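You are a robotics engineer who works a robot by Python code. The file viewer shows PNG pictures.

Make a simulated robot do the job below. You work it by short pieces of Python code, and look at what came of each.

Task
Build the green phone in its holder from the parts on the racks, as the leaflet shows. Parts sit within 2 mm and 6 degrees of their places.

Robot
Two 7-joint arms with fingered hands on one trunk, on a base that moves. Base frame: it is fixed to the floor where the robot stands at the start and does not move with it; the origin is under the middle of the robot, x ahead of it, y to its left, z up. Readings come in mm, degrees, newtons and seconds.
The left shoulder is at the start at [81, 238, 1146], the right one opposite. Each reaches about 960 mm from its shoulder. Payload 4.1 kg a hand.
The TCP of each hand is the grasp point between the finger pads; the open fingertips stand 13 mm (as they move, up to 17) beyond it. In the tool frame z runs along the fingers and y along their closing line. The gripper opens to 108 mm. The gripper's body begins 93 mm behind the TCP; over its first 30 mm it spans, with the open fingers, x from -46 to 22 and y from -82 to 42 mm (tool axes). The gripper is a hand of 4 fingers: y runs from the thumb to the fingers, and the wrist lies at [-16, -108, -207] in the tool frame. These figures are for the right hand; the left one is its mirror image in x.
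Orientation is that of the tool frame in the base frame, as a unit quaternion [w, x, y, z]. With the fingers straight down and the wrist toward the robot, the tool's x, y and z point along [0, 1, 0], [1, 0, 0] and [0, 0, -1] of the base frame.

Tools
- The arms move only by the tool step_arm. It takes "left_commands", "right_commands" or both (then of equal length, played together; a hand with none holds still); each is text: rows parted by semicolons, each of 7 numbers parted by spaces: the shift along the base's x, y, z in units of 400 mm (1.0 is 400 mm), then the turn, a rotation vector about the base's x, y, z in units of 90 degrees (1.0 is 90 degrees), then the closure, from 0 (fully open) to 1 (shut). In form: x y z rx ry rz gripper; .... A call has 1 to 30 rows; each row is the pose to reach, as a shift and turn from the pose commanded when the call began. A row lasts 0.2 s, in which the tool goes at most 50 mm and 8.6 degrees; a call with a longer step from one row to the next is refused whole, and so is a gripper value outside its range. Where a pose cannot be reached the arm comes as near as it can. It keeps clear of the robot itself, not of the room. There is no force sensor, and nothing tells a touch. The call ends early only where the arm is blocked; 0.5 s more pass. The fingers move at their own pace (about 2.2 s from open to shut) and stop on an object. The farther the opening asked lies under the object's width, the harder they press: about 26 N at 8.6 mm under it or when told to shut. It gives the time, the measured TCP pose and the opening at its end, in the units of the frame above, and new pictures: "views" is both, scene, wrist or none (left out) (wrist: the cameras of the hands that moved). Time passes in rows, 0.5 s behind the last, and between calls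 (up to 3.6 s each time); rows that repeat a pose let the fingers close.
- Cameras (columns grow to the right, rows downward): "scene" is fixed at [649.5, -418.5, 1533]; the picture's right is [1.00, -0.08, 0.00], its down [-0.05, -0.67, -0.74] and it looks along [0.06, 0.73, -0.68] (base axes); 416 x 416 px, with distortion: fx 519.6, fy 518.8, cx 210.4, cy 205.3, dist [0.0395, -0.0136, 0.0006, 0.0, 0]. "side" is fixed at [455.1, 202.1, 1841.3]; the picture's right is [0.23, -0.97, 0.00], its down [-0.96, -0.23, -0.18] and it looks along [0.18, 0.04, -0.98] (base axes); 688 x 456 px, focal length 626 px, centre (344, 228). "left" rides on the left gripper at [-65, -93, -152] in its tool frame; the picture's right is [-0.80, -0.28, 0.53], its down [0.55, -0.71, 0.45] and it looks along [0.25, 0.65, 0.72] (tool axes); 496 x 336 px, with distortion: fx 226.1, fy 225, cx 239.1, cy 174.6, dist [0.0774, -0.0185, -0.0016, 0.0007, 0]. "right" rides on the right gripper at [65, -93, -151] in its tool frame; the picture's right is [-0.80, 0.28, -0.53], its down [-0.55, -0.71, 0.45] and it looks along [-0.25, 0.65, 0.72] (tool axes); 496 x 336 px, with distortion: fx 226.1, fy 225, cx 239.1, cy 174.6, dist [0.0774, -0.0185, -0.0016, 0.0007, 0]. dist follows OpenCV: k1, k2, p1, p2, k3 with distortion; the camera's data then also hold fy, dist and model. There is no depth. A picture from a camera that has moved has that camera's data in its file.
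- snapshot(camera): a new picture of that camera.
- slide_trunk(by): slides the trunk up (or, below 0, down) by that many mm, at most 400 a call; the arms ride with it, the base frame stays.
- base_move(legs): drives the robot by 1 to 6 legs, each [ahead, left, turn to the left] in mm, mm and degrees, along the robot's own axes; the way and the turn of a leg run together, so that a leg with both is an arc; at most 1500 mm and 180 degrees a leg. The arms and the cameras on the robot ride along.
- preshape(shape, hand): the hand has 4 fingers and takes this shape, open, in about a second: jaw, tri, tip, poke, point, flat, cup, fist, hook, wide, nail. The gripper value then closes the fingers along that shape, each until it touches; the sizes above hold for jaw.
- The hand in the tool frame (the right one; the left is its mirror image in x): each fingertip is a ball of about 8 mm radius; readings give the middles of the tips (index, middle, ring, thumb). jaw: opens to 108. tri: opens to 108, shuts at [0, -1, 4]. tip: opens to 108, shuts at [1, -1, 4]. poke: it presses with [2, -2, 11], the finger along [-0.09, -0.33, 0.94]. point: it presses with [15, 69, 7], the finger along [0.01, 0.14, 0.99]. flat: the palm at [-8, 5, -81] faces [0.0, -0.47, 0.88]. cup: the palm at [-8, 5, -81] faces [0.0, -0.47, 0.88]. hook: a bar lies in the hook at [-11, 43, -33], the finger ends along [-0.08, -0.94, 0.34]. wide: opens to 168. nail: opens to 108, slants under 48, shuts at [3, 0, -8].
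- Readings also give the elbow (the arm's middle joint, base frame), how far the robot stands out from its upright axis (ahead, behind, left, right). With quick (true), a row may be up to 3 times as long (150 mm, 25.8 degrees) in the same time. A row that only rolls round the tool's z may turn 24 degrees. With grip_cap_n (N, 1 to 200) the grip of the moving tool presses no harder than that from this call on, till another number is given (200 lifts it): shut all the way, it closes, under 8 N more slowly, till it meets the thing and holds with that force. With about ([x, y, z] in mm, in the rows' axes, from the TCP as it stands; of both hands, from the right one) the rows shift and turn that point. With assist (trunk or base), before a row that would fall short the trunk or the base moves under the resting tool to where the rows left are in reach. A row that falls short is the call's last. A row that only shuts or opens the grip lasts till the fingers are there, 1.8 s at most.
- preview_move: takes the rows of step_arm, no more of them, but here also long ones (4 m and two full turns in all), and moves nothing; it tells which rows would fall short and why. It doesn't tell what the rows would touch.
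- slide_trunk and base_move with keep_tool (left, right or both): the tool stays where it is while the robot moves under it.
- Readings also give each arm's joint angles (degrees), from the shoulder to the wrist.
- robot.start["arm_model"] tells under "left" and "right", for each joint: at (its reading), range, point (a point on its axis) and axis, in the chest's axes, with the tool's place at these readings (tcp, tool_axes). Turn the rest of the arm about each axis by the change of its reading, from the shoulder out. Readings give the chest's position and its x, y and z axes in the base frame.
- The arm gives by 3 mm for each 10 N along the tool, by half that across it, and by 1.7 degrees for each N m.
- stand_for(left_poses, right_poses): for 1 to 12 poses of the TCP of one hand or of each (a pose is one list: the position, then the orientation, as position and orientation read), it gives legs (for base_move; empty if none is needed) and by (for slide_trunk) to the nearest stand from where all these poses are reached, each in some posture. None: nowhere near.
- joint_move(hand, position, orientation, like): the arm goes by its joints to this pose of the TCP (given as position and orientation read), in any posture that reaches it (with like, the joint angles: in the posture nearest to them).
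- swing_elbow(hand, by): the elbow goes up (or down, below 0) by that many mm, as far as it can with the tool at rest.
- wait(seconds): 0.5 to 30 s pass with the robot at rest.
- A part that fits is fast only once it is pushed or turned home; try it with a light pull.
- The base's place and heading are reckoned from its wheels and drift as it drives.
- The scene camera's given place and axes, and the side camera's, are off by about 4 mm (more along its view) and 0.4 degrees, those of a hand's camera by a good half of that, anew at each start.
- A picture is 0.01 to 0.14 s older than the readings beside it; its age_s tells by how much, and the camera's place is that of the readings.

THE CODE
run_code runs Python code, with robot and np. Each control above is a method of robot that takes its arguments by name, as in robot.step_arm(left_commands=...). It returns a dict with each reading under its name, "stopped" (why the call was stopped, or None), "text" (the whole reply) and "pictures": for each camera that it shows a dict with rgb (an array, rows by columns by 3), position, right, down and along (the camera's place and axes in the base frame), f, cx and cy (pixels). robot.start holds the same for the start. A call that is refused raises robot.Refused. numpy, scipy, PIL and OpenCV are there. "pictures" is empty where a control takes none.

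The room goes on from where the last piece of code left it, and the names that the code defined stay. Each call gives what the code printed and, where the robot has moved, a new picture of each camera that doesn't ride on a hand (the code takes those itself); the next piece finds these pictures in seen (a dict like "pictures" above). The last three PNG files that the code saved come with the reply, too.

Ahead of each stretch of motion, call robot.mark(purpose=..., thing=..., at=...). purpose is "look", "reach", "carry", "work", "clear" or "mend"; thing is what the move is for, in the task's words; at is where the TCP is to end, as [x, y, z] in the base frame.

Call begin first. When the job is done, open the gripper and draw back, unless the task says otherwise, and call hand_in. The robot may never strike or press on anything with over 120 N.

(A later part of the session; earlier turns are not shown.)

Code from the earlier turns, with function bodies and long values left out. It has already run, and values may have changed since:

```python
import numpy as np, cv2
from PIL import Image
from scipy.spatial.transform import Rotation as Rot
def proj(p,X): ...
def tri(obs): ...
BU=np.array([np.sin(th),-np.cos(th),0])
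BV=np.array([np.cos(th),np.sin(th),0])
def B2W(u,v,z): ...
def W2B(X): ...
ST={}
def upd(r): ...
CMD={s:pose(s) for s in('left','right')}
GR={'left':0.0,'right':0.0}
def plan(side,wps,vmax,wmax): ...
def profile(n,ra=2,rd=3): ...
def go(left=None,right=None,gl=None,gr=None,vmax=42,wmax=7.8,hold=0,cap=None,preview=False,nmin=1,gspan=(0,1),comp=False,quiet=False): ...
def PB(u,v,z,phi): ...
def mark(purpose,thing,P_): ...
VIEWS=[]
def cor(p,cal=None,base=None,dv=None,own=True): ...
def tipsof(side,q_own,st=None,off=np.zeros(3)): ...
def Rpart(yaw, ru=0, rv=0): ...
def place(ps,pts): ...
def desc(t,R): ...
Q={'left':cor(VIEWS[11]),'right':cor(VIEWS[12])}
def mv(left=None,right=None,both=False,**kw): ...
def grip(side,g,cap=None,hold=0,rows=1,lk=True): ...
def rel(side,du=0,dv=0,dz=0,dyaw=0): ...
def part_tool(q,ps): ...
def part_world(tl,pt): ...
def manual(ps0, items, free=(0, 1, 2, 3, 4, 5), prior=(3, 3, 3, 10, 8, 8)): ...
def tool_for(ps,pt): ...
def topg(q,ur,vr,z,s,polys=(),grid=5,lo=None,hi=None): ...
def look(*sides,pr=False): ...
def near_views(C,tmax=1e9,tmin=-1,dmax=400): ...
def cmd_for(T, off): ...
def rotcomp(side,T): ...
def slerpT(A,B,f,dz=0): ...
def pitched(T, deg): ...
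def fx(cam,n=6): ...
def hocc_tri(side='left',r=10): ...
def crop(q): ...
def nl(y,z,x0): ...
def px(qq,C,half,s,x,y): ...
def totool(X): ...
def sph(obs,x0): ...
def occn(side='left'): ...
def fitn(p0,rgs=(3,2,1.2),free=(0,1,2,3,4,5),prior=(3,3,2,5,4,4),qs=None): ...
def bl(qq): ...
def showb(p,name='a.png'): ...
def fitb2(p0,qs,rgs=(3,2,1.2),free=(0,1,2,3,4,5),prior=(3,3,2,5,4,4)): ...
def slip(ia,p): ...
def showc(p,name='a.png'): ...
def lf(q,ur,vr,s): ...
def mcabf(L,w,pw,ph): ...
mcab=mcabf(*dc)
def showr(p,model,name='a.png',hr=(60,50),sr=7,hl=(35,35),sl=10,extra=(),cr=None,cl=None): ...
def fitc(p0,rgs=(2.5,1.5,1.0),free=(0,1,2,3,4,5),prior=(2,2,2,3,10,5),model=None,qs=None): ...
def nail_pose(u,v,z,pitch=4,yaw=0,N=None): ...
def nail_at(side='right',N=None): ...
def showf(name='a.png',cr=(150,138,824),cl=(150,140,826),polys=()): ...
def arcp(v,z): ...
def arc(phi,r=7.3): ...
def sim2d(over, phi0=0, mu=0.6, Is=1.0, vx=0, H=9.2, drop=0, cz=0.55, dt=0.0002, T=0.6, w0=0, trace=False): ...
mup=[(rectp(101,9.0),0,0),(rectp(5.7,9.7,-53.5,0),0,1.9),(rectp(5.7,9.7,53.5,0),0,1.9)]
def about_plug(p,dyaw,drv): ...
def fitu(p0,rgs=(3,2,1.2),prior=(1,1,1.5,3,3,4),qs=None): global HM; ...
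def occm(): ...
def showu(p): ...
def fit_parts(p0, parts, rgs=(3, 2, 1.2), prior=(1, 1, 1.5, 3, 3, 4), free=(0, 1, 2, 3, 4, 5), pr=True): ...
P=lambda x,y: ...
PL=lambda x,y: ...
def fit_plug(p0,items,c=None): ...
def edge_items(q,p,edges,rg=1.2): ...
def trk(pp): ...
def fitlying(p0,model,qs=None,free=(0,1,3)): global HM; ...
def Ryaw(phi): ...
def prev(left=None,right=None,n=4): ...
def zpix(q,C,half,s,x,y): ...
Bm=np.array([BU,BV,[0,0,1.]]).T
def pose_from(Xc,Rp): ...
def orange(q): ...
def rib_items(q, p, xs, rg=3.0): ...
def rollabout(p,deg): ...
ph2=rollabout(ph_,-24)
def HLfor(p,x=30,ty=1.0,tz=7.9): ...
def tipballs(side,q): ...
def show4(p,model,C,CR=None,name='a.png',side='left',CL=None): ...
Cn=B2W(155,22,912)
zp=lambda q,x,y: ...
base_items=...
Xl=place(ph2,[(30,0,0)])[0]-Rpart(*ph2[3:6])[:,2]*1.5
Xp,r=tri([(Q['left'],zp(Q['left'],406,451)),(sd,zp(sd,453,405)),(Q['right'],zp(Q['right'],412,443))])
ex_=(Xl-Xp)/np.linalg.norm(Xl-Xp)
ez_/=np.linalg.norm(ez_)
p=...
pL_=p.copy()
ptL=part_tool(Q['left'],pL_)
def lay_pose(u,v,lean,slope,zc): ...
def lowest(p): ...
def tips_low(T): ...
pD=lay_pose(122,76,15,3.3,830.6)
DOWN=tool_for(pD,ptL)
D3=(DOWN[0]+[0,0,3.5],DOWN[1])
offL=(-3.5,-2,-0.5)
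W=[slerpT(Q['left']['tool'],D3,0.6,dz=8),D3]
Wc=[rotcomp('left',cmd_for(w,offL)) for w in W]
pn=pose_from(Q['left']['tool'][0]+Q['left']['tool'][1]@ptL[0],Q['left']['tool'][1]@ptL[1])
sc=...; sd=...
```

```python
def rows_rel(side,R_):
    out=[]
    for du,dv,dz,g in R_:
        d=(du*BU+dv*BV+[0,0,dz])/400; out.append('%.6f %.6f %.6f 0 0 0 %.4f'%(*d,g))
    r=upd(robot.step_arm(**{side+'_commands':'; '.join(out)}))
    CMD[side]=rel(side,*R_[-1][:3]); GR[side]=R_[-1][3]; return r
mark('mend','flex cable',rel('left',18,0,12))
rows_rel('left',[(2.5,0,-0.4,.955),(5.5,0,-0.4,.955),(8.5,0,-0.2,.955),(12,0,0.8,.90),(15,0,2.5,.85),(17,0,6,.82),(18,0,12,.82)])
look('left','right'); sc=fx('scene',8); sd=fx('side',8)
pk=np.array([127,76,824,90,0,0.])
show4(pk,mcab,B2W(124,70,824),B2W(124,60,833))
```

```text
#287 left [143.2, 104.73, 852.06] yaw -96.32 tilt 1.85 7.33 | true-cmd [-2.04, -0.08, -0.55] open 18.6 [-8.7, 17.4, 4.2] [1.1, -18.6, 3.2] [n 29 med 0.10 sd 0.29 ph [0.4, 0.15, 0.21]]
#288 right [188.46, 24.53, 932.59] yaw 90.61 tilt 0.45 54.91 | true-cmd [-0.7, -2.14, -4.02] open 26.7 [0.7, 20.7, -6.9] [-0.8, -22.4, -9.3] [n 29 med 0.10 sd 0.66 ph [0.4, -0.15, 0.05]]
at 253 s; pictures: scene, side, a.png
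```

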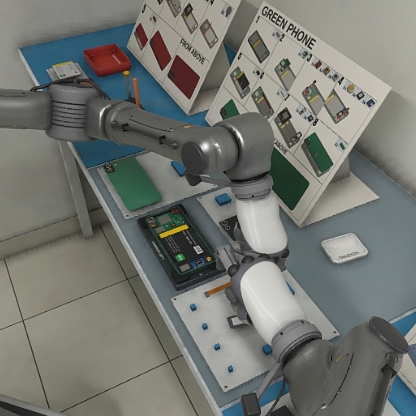

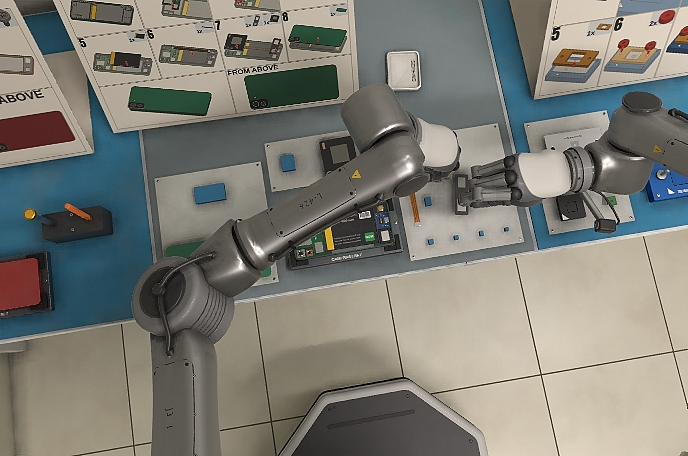

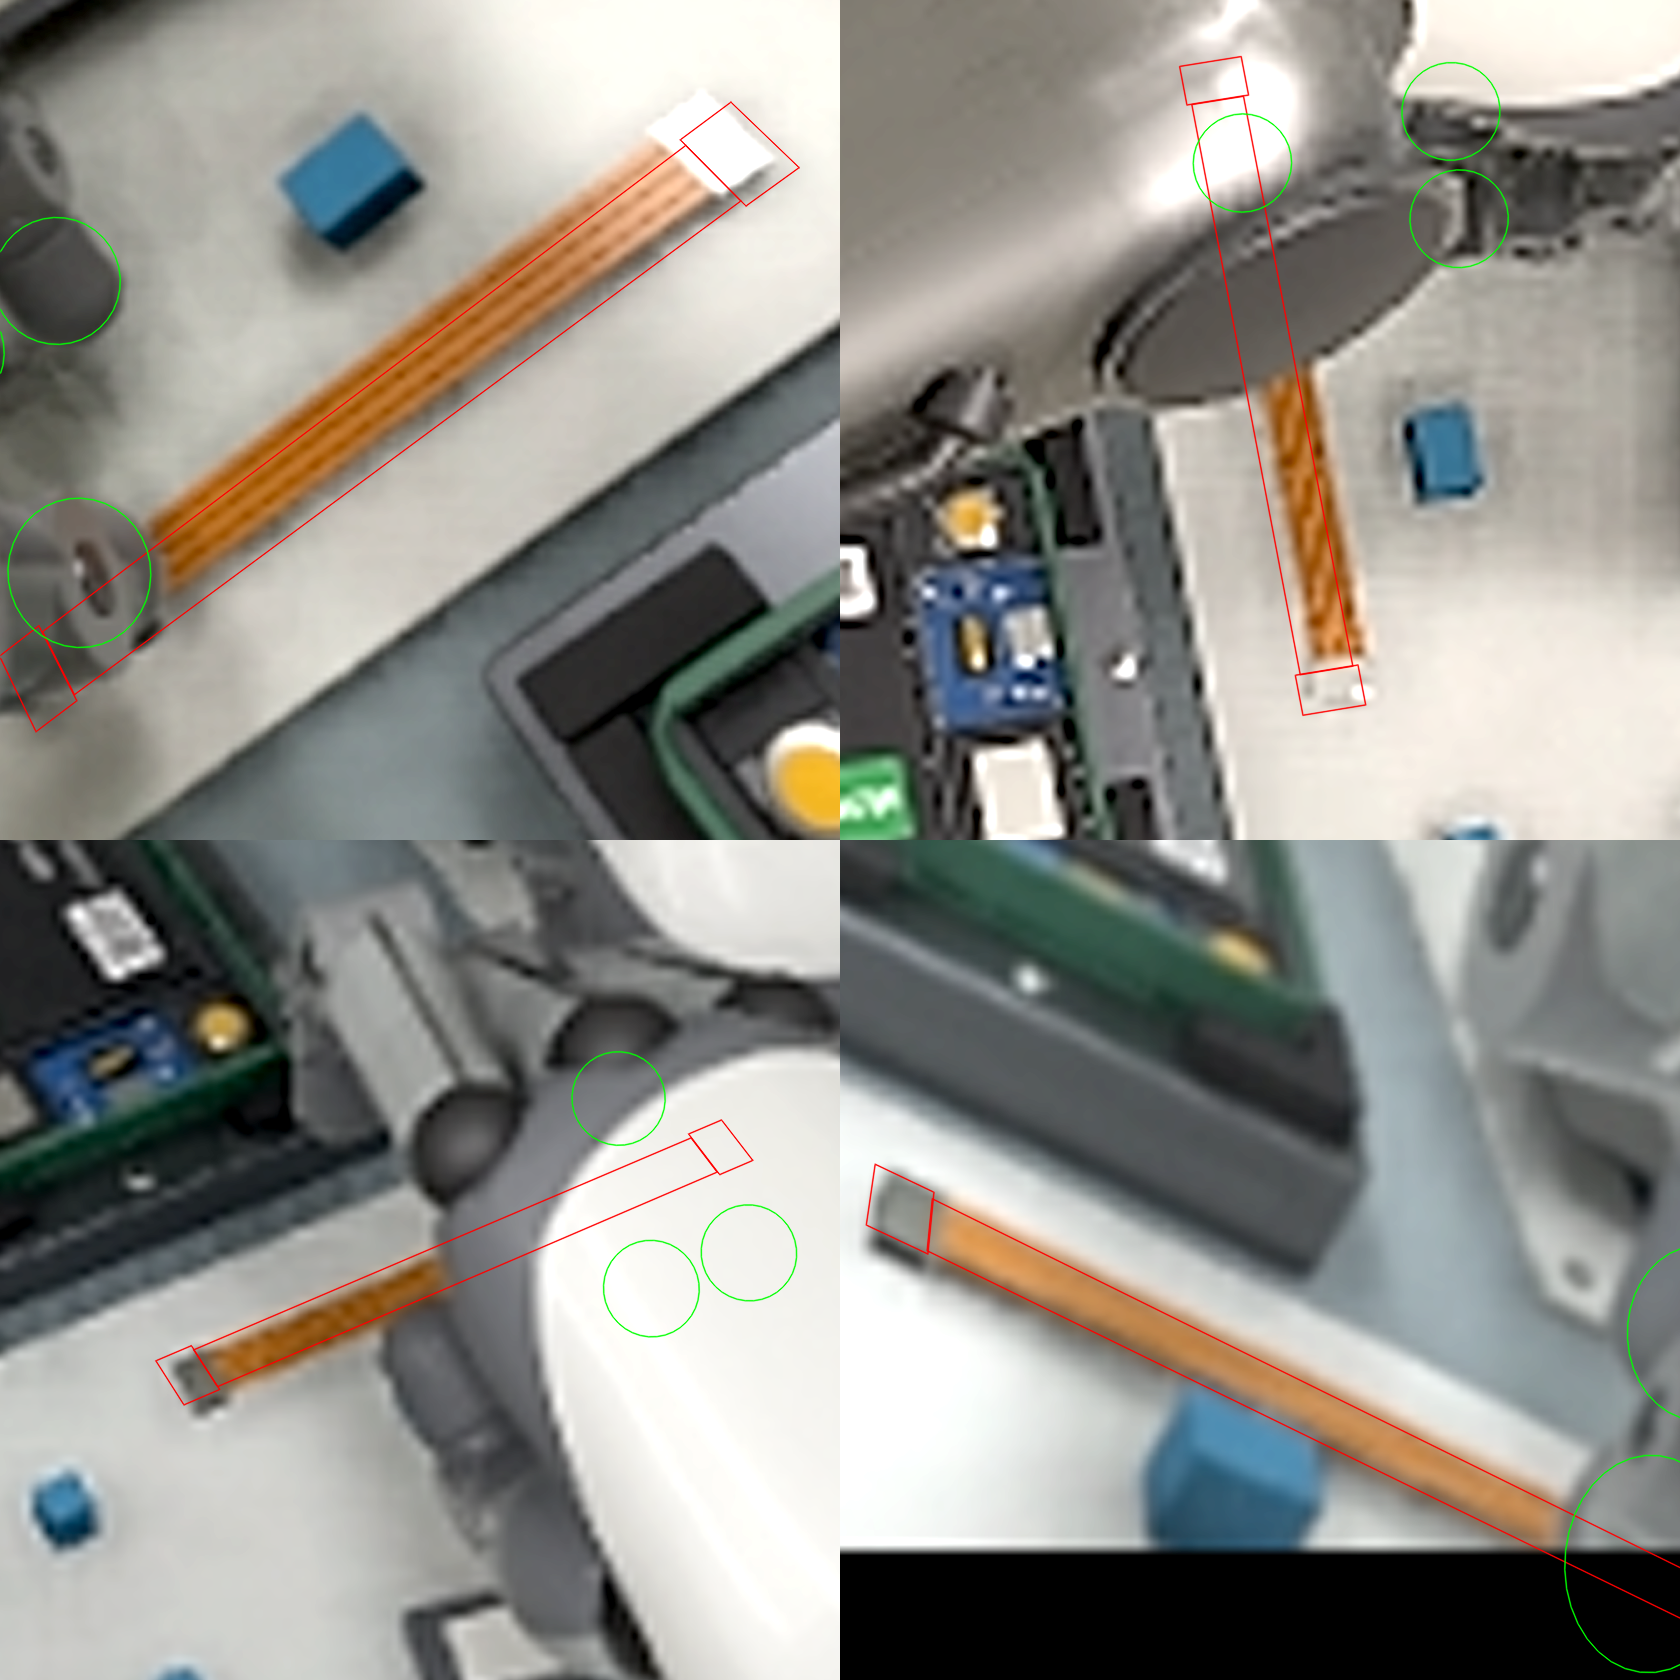

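```python
pk=np.array([130,78,824.0,88.5,0,0.])
def fit_rib(p,qs,free=(0,1,3),xs=(-45,-30,-15,0,15,30),ends=(-1,1),rgs=(3,1.5,1.0),prior=(3,3,3,10,8,8)):
    for rg in rgs:
        items=[]
        for q,xr,en in qs:
            E=[((x,y,0),(x+10,y,0)) for x in xr for y in(-4.41,4.41)]
            E+=[((s*49.35,-3,0.1),(s*49.35,3,0.1)) for s in en]
            items+=edge_items(q,p,E,rg)
        p=manual(p,items,free=free,prior=prior)
    return p
pk=fit_rib(pk,[(Q['left'],(-45,-30,-15,0,12),(-1,)),(sd,(-45,-30),(-1,))])
print(W2B(place(pk,[(53,0,0)])[0]).round(2),W2B(place(pk,[(-53,0,0)])[0]).round(2))
show4(pk,mcab,B2W(124,70,824),B2W(124,60,833))
```

```text
manual [129.91, 77.38, 824.0, 89.17, 0.0, 0.0] res [7.8, -2.2, -0.9, -6.2, 0.1, 0.7, 1.5, 0.2, 0.1, -0.7, 0.2, -0.2, -0.4]
manual [130.21, 77.37, 824.0, 88.74, 0.0, 0.0] res [2.7, -1.8, -0.4, -1.0, 0.7, 0.3, 2.1, -3.0, 3.1, -2.3, 0.2, 0.2, -0.4, 0.4, -0.2, -0.4]
manual [130.03, 77.34, 824.0, 89.56, 0.0, 0.0] res [-0.4, -0.3, 0.2, -0.4, 0.9, 0.2, 0.7, -4.1, 1.3, 0.8, 0.2, 1.0, 0.1, 0.8, 0.3, -0.5]
[130.4 130.3 824. ] [129.6  24.3 824. ]
at 253 s; pictures: a.png
```

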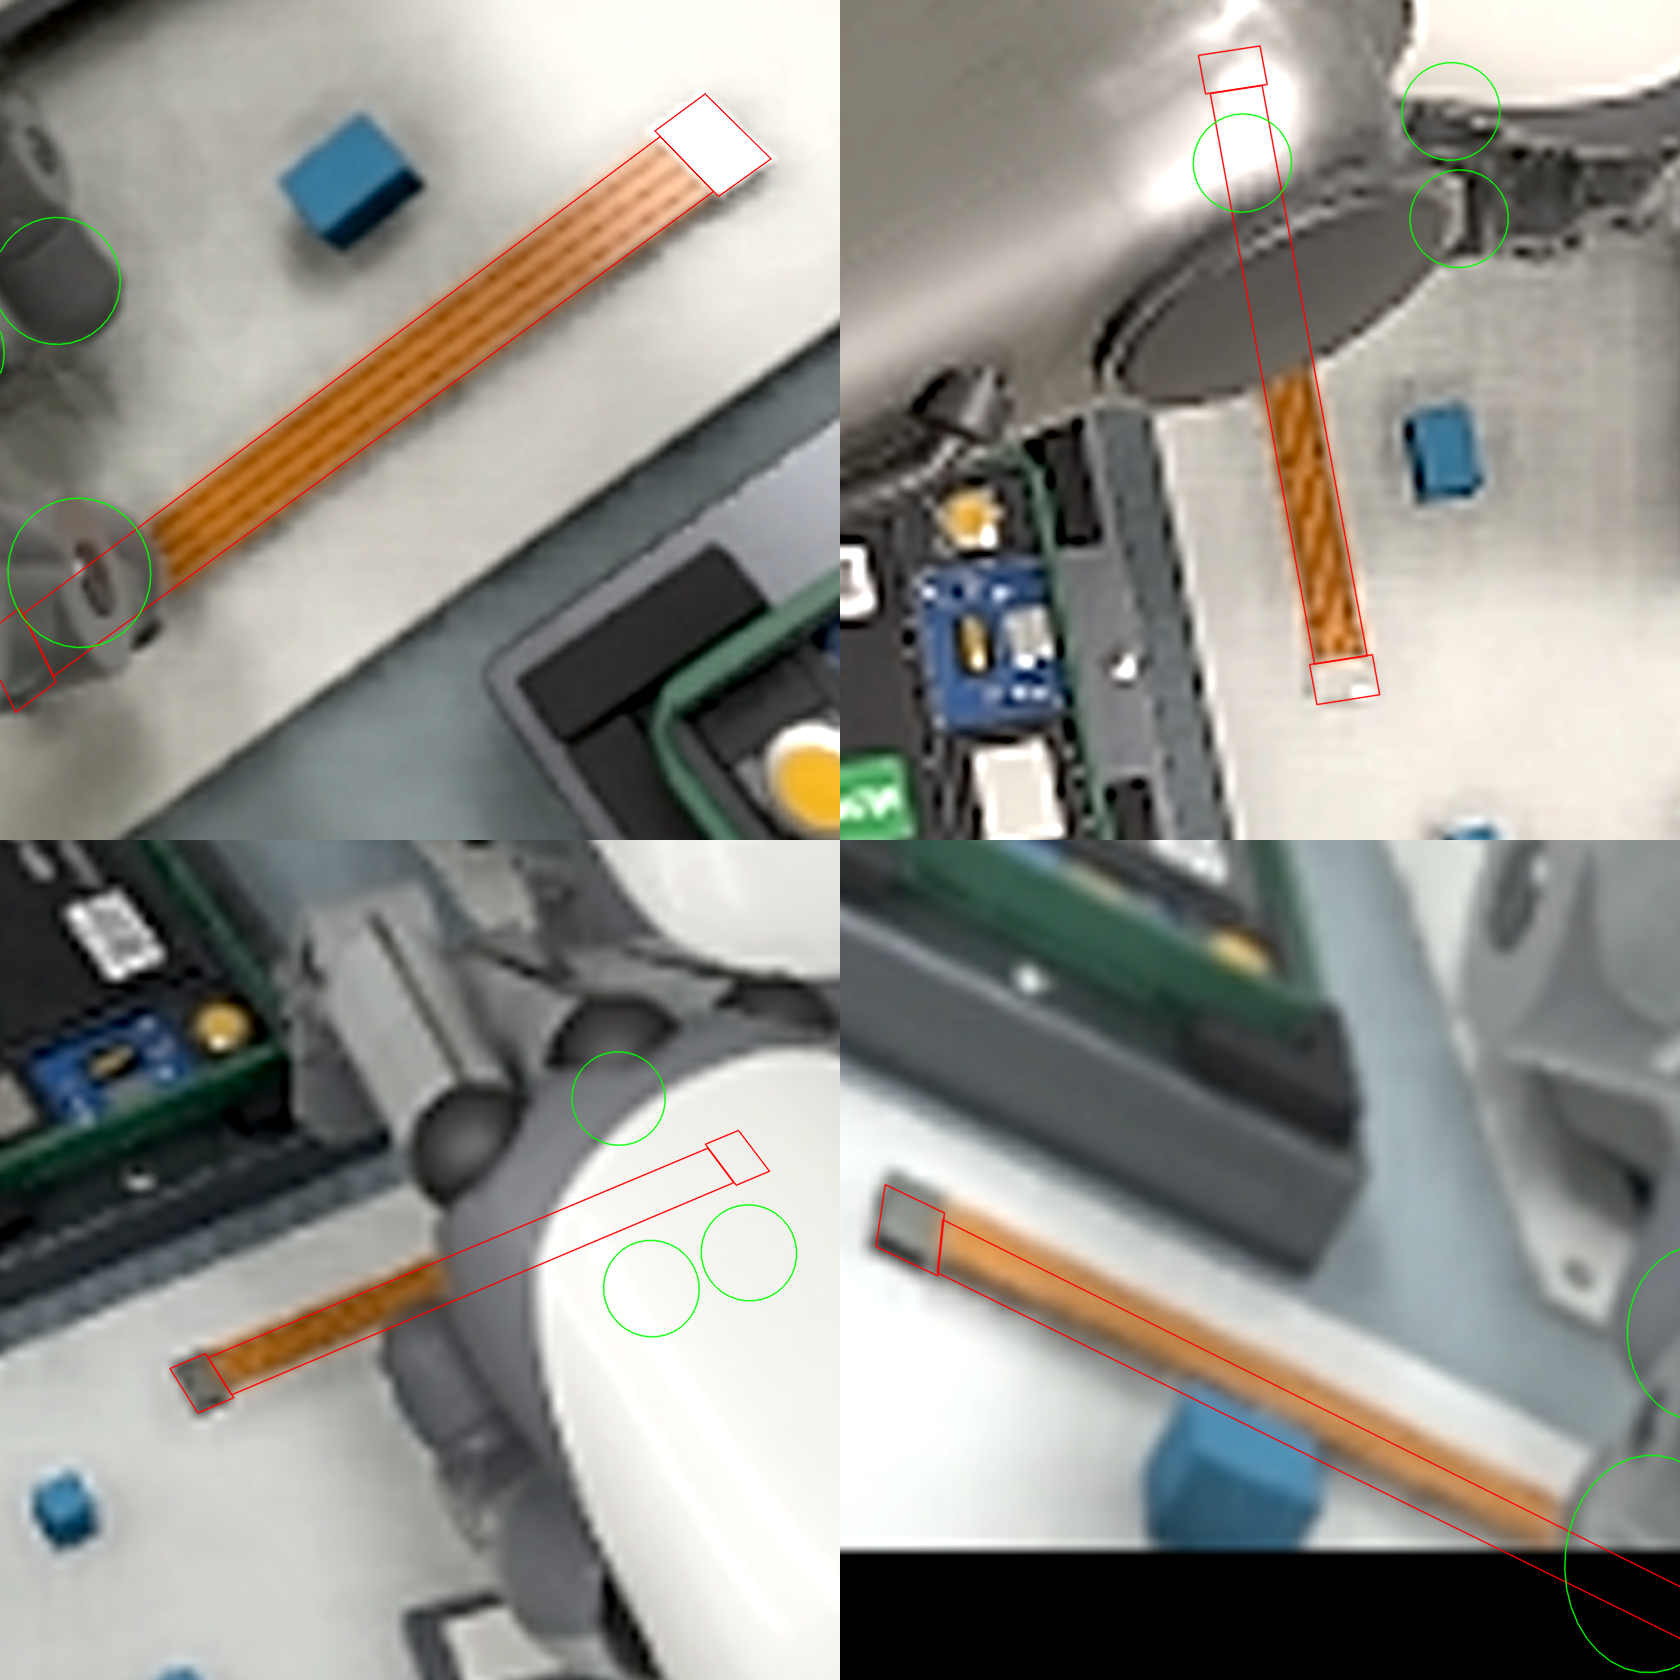

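```python
def gos(left=None,right=None,gl=None,gr=None,dl=0,dr=0,vmax=42,wmax=7.8,preview=False,cap=None):
    # both arms, each at its own pace, with a start delay in rows
    W={'left':(left,gl,dl),'right':(right,gr,dr)}; rows={}; ends={}
    for s,(w,g,d) in W.items():
        if w is None: continue
        pp,rv,cs=plan(s,w,vmax,wmax); n=1
        while profile(n)[1]<cs[-1]: n+=1
        p0,R0=CMD[s]; g1=GR[s] if g is None else g; R_=['0 0 0 0 0 0 %.4f'%GR[s]]*d
        for i,f in enumerate(profile(n)[0]):
            x=[np.interp(f*cs[-1],cs,pp[:,k]) for k in range(3)]; r_=[np.interp(f*cs[-1],cs,rv[:,k]) for k in range(3)]
            R_.append(' '.join('%.6f'%a for a in list((np.array(x)-p0)/400)+list(np.degrees(r_)/90))+' %.4f'%(GR[s]+(g1-GR[s])*(i+1)/n))
        rows[s]=R_; ends[s]=((pp[-1],Rot.from_rotvec(rv[-1]).as_matrix()@R0),g1)
    n=max(len(r) for r in rows.values()); print({s:len(r) for s,r in rows.items()})
    kw={s+'_commands':'; '.join(r+[r[-1]]*(n-len(r))) for s,r in rows.items()}
    if preview: print(robot.preview_move(**kw)['text']); return
    if cap: kw['grip_cap_n']=cap
    r=upd(robot.step_arm(**kw))
    for s in rows: CMD[s],GR[s]=ends[s]
    if ST['stopped']: print('STOPPED',ST['stopped'])
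    return r
GP=pitched(PB(132.4,132.3,826.3,89.5),2.6); G12=(GP[0]+[0,0,12],GP[1])
WL=[rotcomp('left',cmd_for(w,(-3,-2,0))) for w in (PB(95,122,874,-94),PB(2,158,874,-89.5))]
WR=[rotcomp('right',cmd_for(w,(-1.5,-1.8,-1.5))) for w in (pitched(PB(160,95,885,90),22),G12)]
gos(left=WL,right=WR,dr=3,gr=0.82,preview=True)
mark('reach','flex cable',GP)
gos(left=WL,right=WR,dr=3,gr=0.82)
look('left','right'); sc=fx('scene',8); sd=fx('side',8)
print(ST['right_joint angles'])
Image.fromarray(np.hstack([Q['left']['rgb'],Q['right']['rgb']])).resize((1984,672),Image.BICUBIC).save('b.png')
showr(pk,mcab,hr=(70,60),sr=7,hl=(60,60),sl=7,cr=(130,95,824),cl=(130,85,824))
```

```text
{'left': 7, 'right': 13}
every row is in reach
left fingertips at the last pose, as now bent (base frame): [[745.0, 280.0, 869.0], [761.0, 287.0, 869.0], [768.0, 317.0, 934.0], [740.0, 316.0, 870.0]]
right fingertips at the last pose, as now bent (base frame): [[765.0, 190.0, 848.0], [785.0, 169.0, 890.0], [803.0, 171.0, 899.0], [782.0, 150.0, 847.0]]
{'left': 7, 'right': 13}
#289 left [3.92, 158.25, 875.81] yaw -89.58 tilt 0.18 0.26 | true-cmd [-1.08, -1.75, 1.81] open 18.8 [-8.7, 17.4, 4.2] [1.1, -18.6, 3.2] [n 34 med 0.05 sd 0.31 ph [0.4, -0.15, 0.05]]
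#290 right [134.65, 133.62, 838.47] yaw 89.81 tilt -0.26 2.72 | true-cmd [0.75, -0.48, -1.33] open 18.9 [2.4, 17.6, -7.3] [1.2, -18.3, -8.2] [n 46 med 0.14 sd 0.20 ph [0.4, -0.15, 0.05]]
[110.4, 36.0, -138.2, 78.6, -161.9, -39.5, -103.5]
at 256 s; pictures: scene, side, b.png, a.png
```

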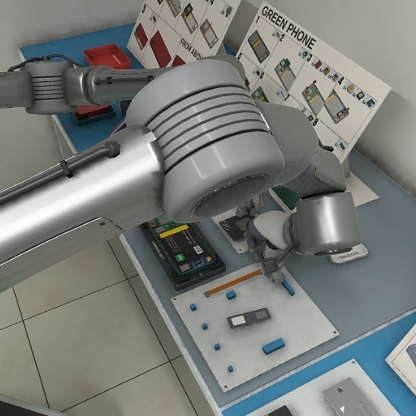

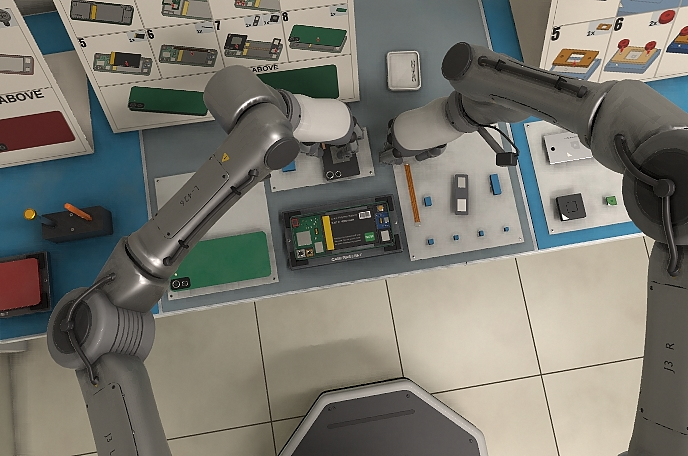

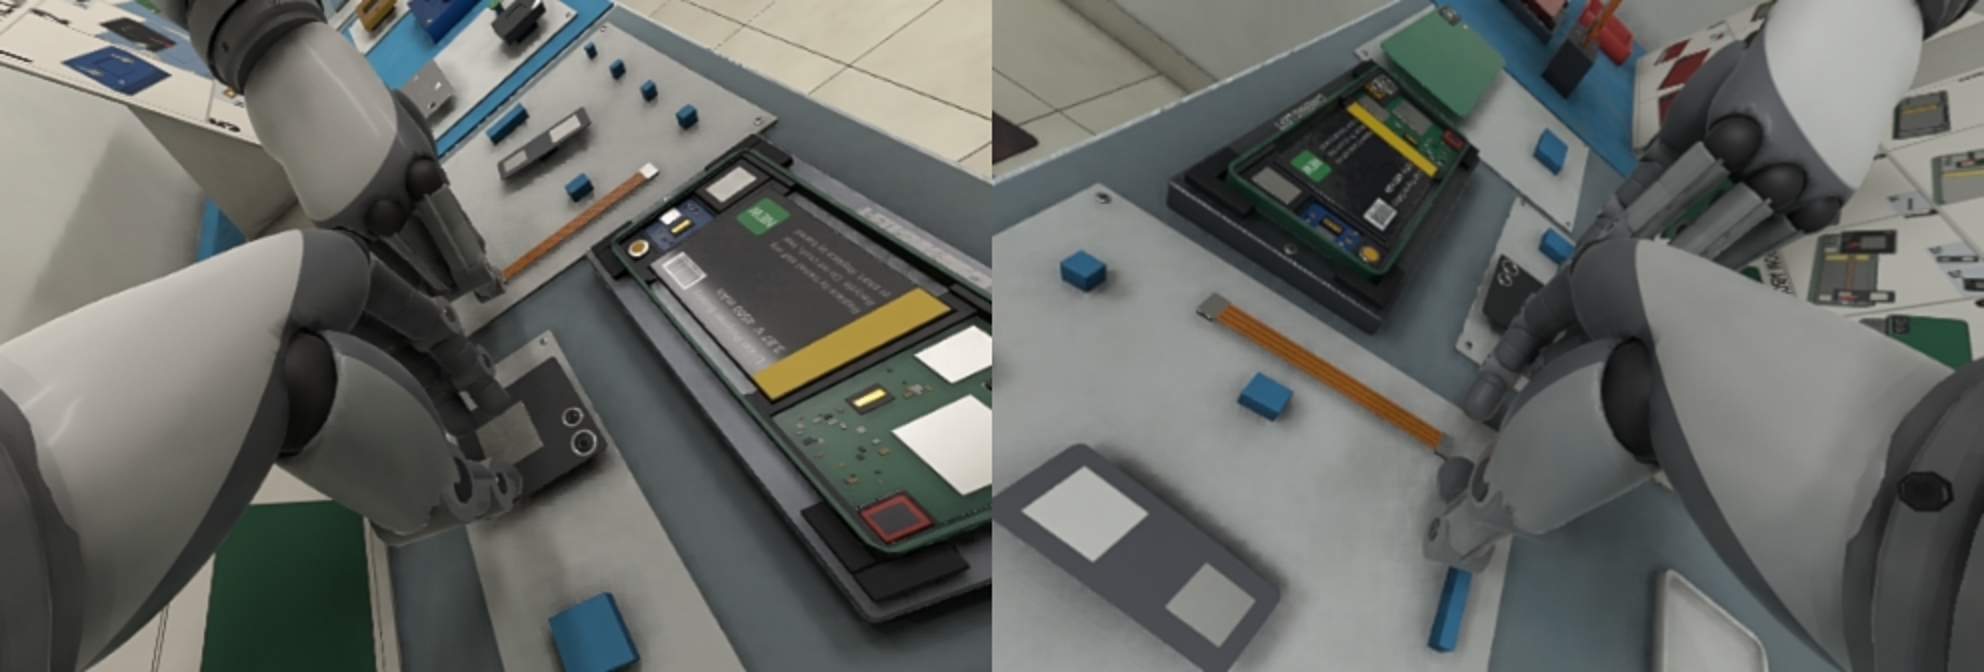

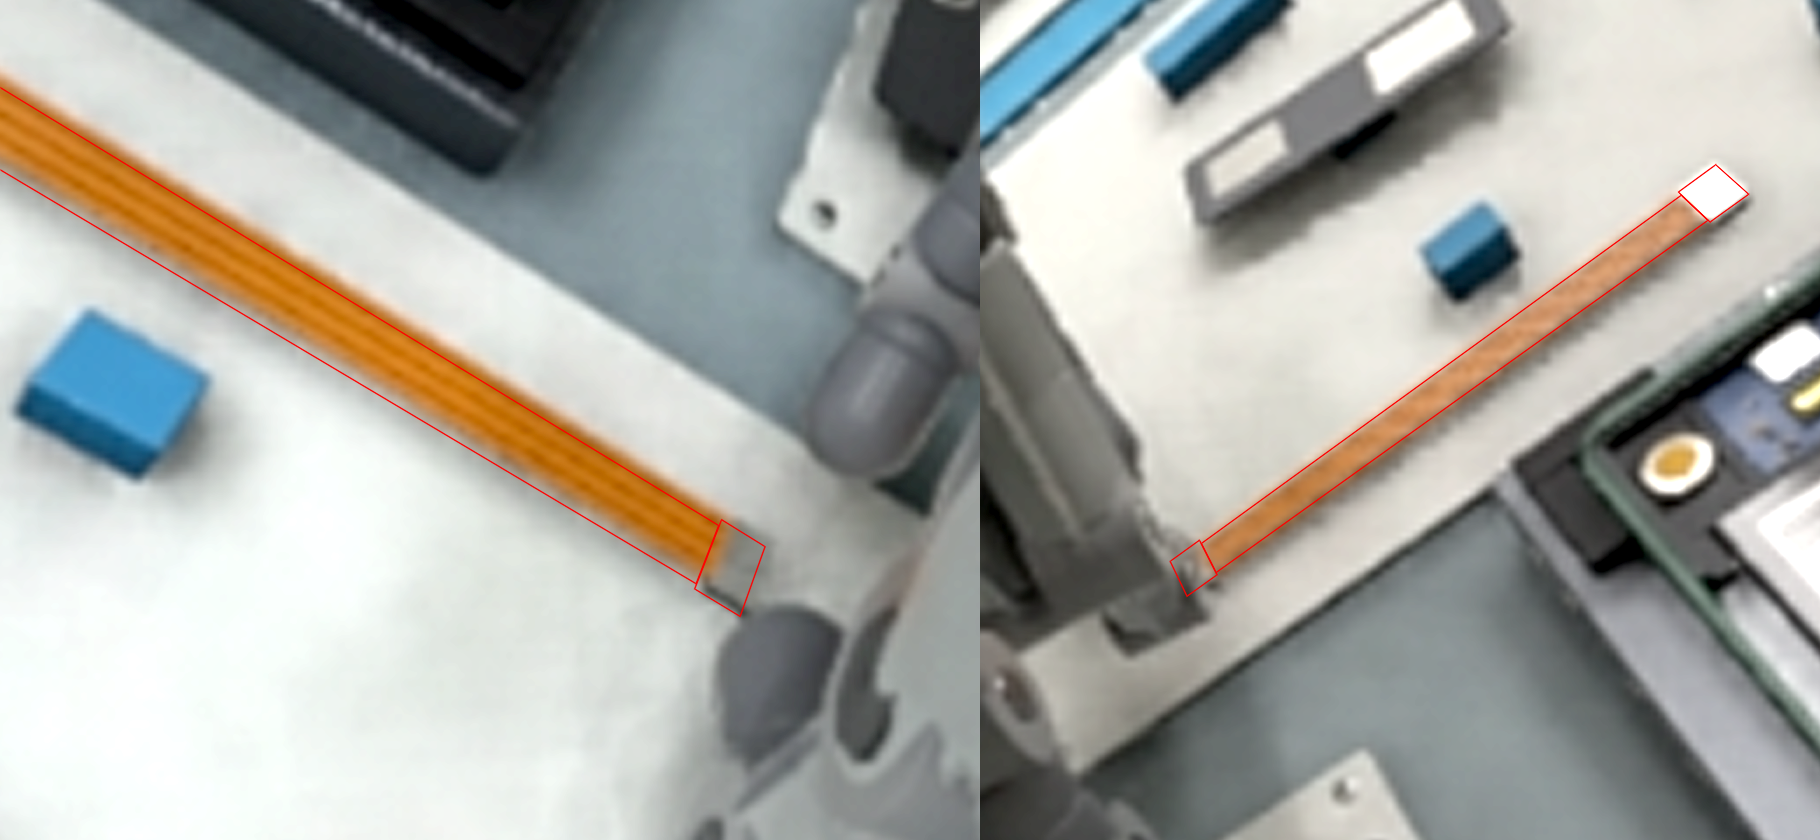

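```python
def orange_edges(q,p,xs,rg=2.5):
    # outer edges of the ribbon from the red-minus-blue picture
    O=orange(q); out=[]
    for x in xs:
        for y in(-4.45,4.45):
            S=np.array([(x+d,y,0) for d in np.linspace(-4,4,9)]); uv=proj(q,place(p,S)); tg=uv[-1]-uv[0]; tg/=np.linalg.norm(tg); n=np.array([tg[1],-tg[0]])
            if (proj(q,place(p,[(x,0,0)]))[0]-uv[4])@n>0: n=-n
            ts=np.arange(-rg,rg+.01,0.05); xy=(uv[:,None]+n*ts[None,:,None]).astype(np.float32)
            I=cv2.remap(O,xy[...,0],xy[...,1],cv2.INTER_CUBIC).mean(0)
            hi=I[:len(I)*2//3].max(); lo=I[-8:].mean()
            if hi-lo<35: continue
            j=np.where(I>(hi+lo)/2)[0].max()
            if j<len(I)-3: out.append((q,[(x-1,y,0),(x+1,y,0)],uv[4]+n*ts[j]))
    return out
def fit_rib(p,qs,free=(0,1,2,3),rgs=(3.5,2.5),prior=(3,3,3,10,8,8),extra=()):
    for rg in rgs:
        items=list(extra)
        for q,xr,en in qs:
            items+=orange_edges(q,p,xr,rg)
            items+=edge_items(q,p,[((s*49.35,-3,0.1),(s*49.35,3,0.1)) for s in en],rg*0.7)
        p=manual(p,items,free=free,prior=prior)
    return p
pk=fit_rib(pk,[(Q['left'],(-42,-20,0,20,40),(-1,)),(Q['right'],(-42,-20,0,20,40),(-1,1)),(sd,(-42,-20,0,20),(-1,)),(cor(VIEWS[287]),(-42,-20,0,15),(-1,))])
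print(W2B(place(pk,[(53,0,0)])[0]).round(2))
showr(pk,mcab,hr=(70,60),sr=7,hl=(60,60),sl=7,cr=(130,85,824),cl=(130,85,824))
print(near_views(B2W(-36,38,838.5),tmin=150)[:12]); print(near_views(B2W(69,38,838.5),tmin=150)[:12])
```

```text
manual [129.4, 77.78, 824.92, 89.82, 0.0, 0.0] res [0.6, 0.7, 0.1, 0.7, 0.5, 0.7, 0.5, 0.6, 0.4, 0.6, 0.5, 0.4, 0.5, 0.2, 0.3, 0.3, 0.1, 0.1, -0.3, 0.1, -0.1, -0.5, -2.0, 0.1, -0.6, 0.0, -0.5, 0.0, -0.5, -0.2, -0.8, 0.7, -0.8, -0.0, -0.4, -0.4, -0.2, -0.4, -0.3, -0.2, 1.5]
manual [129.37, 77.8, 824.95, 89.83, 0.0, 0.0] res [0.5, 0.7, 0.2, 0.5, 0.7, 0.5, 0.7, 0.5, 0.5, 0.5, 0.4, 0.3, 0.3, 0.3, 0.3, 0.3, -0.0, 0.1, -0.0, 0.1, -0.2, -0.6, -1.6, -0.0, -0.5, 0.1, -0.6, -0.1, -0.6, -0.2, -0.7, 0.7, -0.7, -0.1, -0.4, -0.1, -0.3, -0.6, -0.3, -0.3, 1.3]
[129.5 130.8 825. ]
[(139, 207, [-52.0, 8.0, 973.0]), (141, 205, [-54.0, 8.0, 975.0]), (142, 203, [-52.0, -1.0, 974.0]), (143, 209, [-51.0, 9.0, 978.0]), (147, 199, [-51.0, -1.0, 979.0]), (147, 201, [-51.0, -1.0, 979.0]), (194, 234, [-80.0, 90.0, 1021.0]), (194, 272, [-80.0, 90.0, 1020.0]), (195, 232, [-80.0, 91.0, 1021.0]), (195, 236, [-80.0, 90.0, 1021.0]), (195, 238, [-80.0, 90.0, 1021.0]), (195, 240, [-80.0, 90.0, 1021.0])]
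[(163, 284, [45.0, 44.0, 1000.0]), (163, 285, [45.0, 44.0, 999.0]), (167, 282, [44.0, 45.0, 1004.0]), (172, 287, [62.0, 44.0, 1010.0]), (224, 290, [234.0, 69.0, 987.0]), (231, 189, [128.0, -74.0, 1032.0]), (231, 191, [128.0, -74.0, 1032.0]), (231, 194, [127.0, -74.0, 1032.0]), (231, 196, [128.0, -74.0, 1031.0]), (231, 198, [128.0, -74.0, 1031.0]), (231, 200, [128.0, -74.0, 1031.0]), (231, 202, [128.0, -74.0, 1031.0])]
at 256 s; pictures: a.png
```

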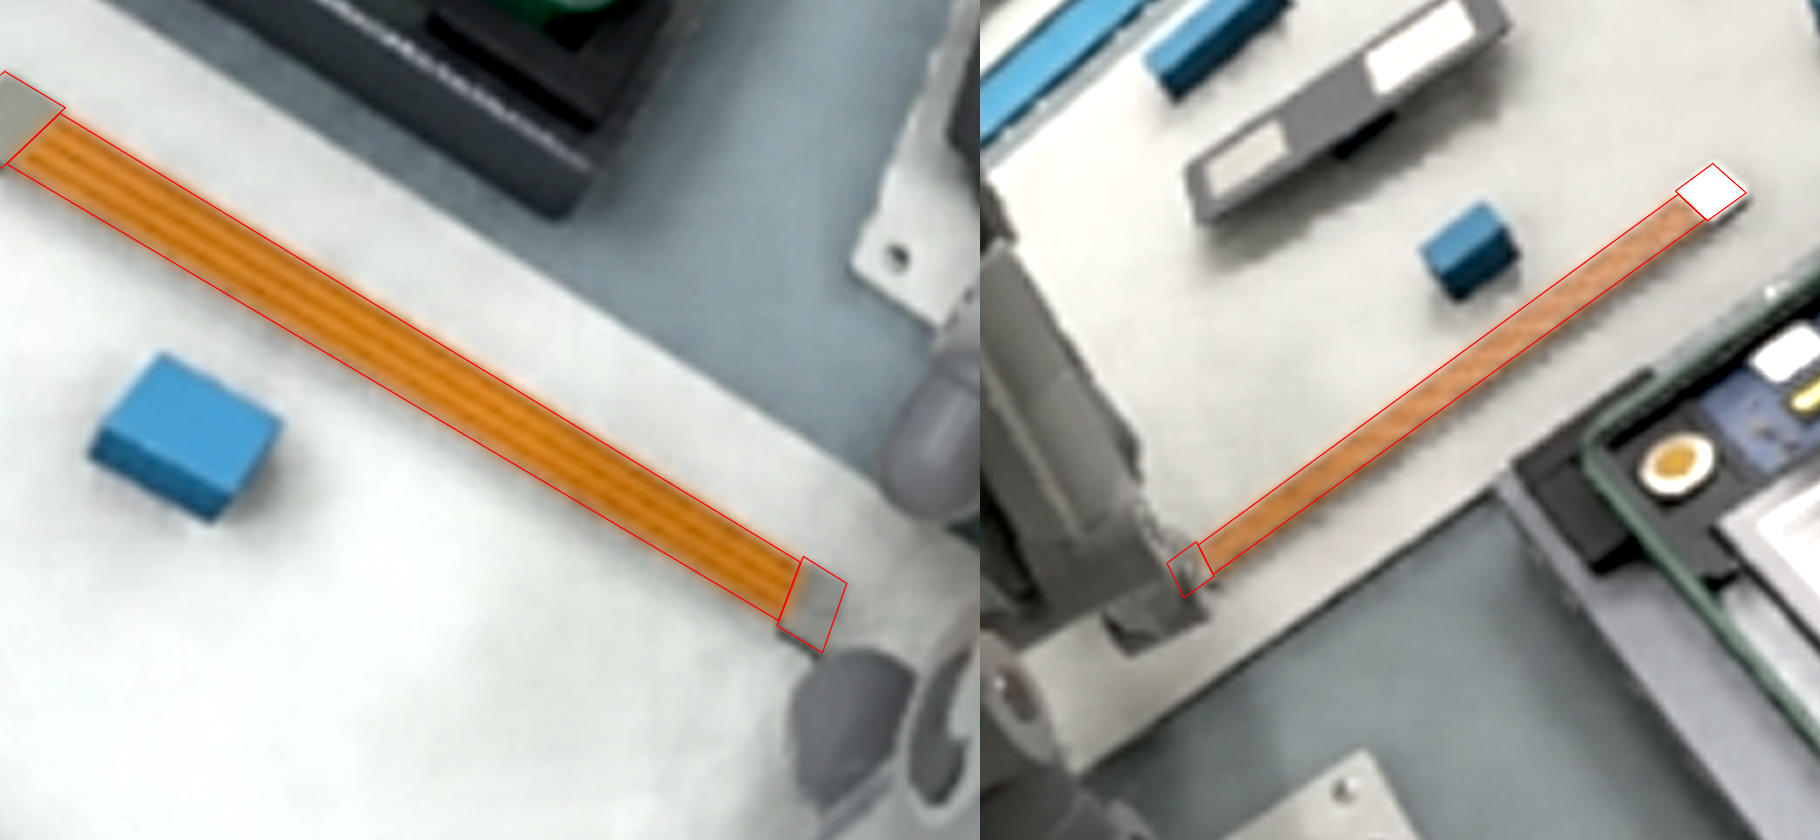

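```python
rowsA=[topg(cor(VIEWS[i]),(-48,-24),(26,50),838.5,17,grid=2) for i in (207,203,272,289)]
rowsB=[topg(cor(VIEWS[i]),(57,81),(26,50),838.5,17,grid=2) for i in (284,287,290,289)]
Image.fromarray(np.vstack([np.hstack(rowsA),np.hstack(rowsB)])).save('a.png')
```

```text
at 256 s; pictures: a.png
```

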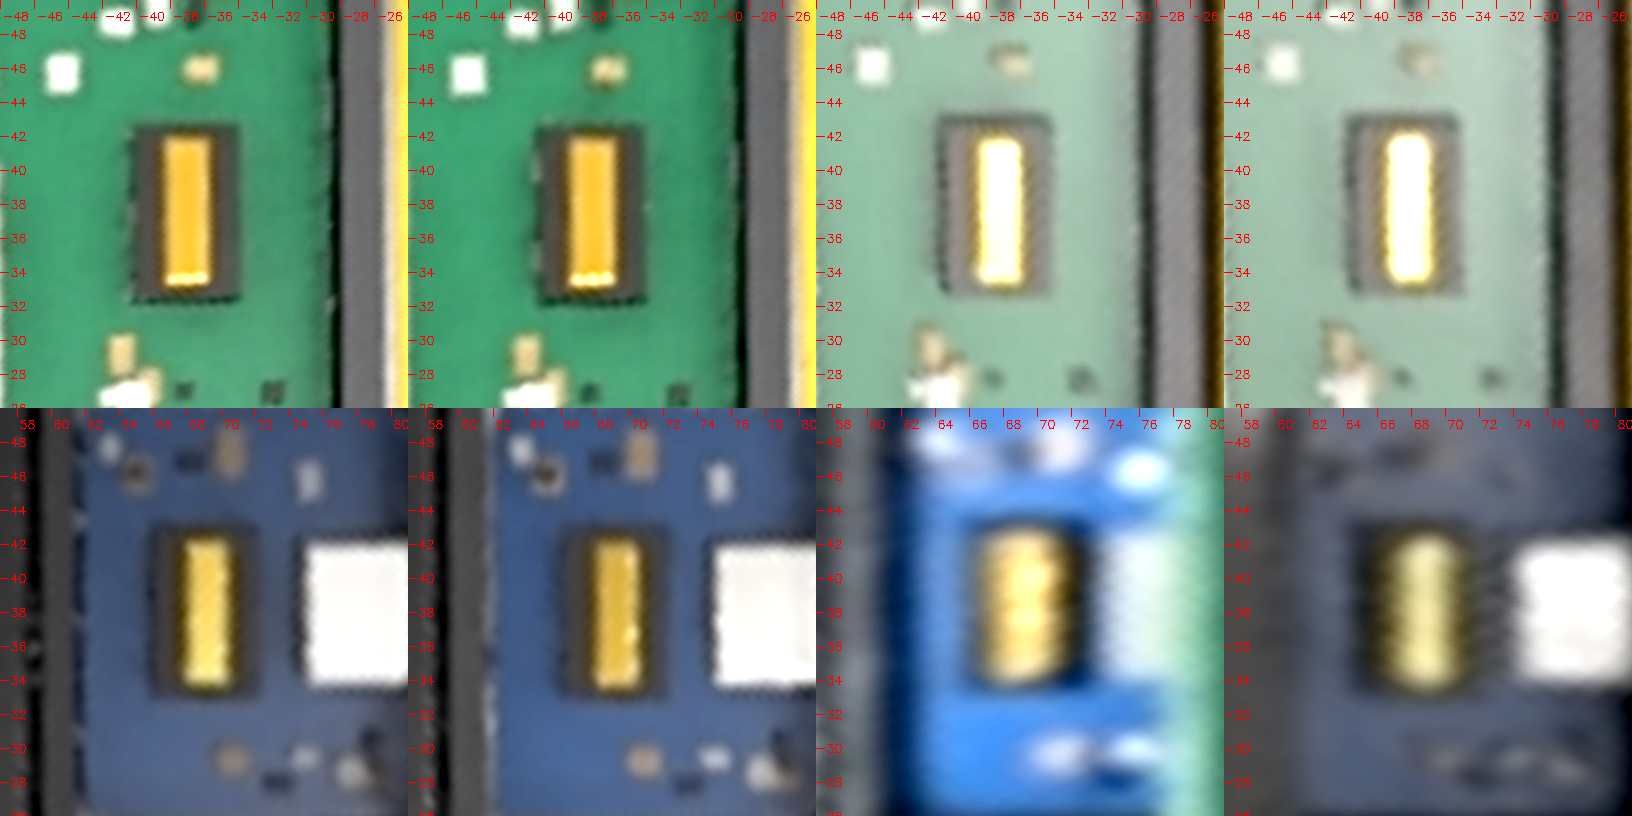

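```python
CM=np.array([-37.05,37.55,838.4]); CS=np.array([69.2,38.0,838.3])
mv(right=[rel('right',-3.0,-0.5,-7),rel('right',-3.1,-0.5,-12.1)],comp=False,vmax=6,nmin=3,both=True)
tp=tipsof('right',Q['right'],off=np.array([0,1.5,3.7])); print([W2B(x).round(1) for x in tp[[0,3]]])
tR,RR=Q['right']['tool']; print('plug in tool',(RR.T@(place(pk,[(53.1,0,-1.5)])[0]-tR)).round(2))
showr(pk,mcab,hr=(30,30),sr=14,hl=(30,30),sl=14,cr=(130,128,824),cl=(130,128,824))
```

```text
#291 left [3.55, 158.41, 875.54] yaw -89.58 tilt 0.15 0.20 | true-cmd [-1.45, -1.59, 1.54] open 18.8 [-8.7, 17.4, 4.2] [1.1, -18.6, 3.2] [n 38 med 0.06 sd 0.30 ph [0.4, 0.24, 0.26]]
#292 right [130.81, 132.19, 826.77] yaw 89.65 tilt -0.19 2.79 | true-cmd [0.01, -1.41, -0.93] open 19.2 [2.4, 17.6, -7.3] [1.3, -17.4, -8.8] [n 43 med 0.11 sd 0.18 ph [0.4, 0.22, 0.24]]
[array([111.9, 129.9, 831.3]), array([146.9, 130.8, 831.1])]
plug in tool [1.3 1.1 3.4]
at 257 s; pictures: scene, side, a.png
```

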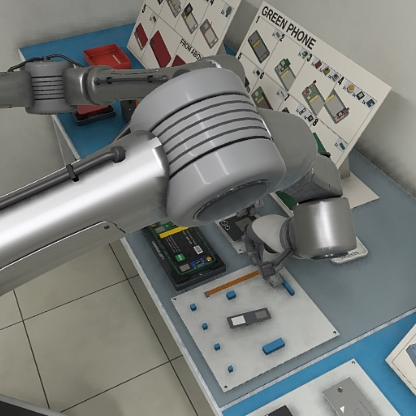

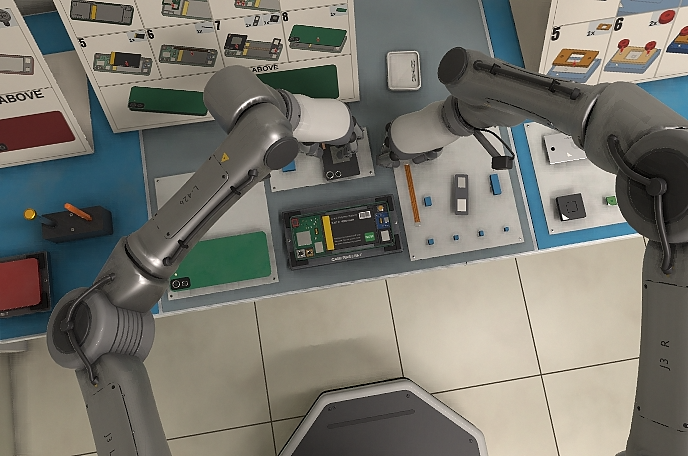

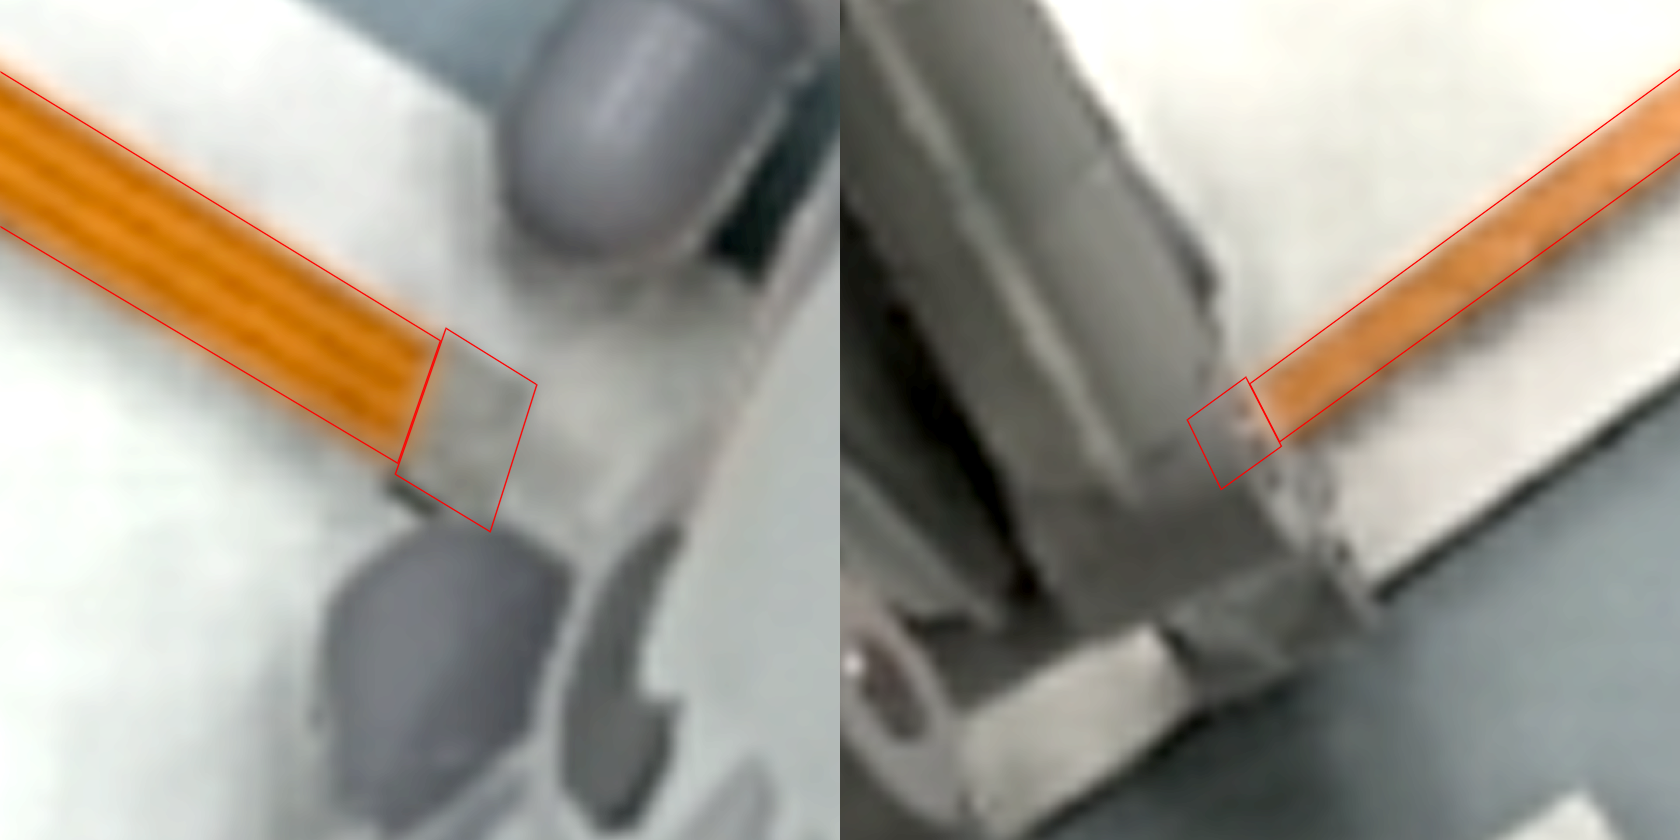

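```python
grip('right',1.0,cap=5,lk=False)
print(ST['right_fingertips'])
mark('carry','flex cable',B2W(71,36,843))
mv(right=[rel('right',0,0,3),rel('right',0,-1,24)],comp=False,vmax=7,nmin=4,both=True); sd=fx('side',8); sc=fx('scene',8)
p=pk.copy(); p[:3]+=W2B(Q['right']['tool'][0])-np.array([130.81,132.19,826.77])
showr(p,mcab,hr=(80,60),sr=6,hl=(60,60),sl=6,cr=(130,80,848),cl=(130,80,848))
```

```text
[[2.8, 8.6, -6.7], [-9.2, -3.5, -52.3], [-26.5, -7.5, -60.4], [1.5, -10.5, -8.0]]
#293 left [3.49, 158.44, 875.55] yaw -89.56 tilt 0.15 0.20 | true-cmd [-1.51, -1.56, 1.55] open 18.8 [-8.7, 17.4, 4.2] [1.1, -18.6, 3.2] [n 36 med 0.06 sd 0.30 ph [0.4, -0.15, 0.05]]
#294 right [130.28, 133.35, 851.17] yaw 89.86 tilt -0.18 2.73 | true-cmd [-0.52, 0.75, -0.53] open 0.2 [2.7, 10.1, -6.6] [1.4, -9.0, -8.4] [n 50 med 0.14 sd 0.20 ph [0.4, -0.79, -0.29]]
at 260 s; pictures: scene, side, a.png
```

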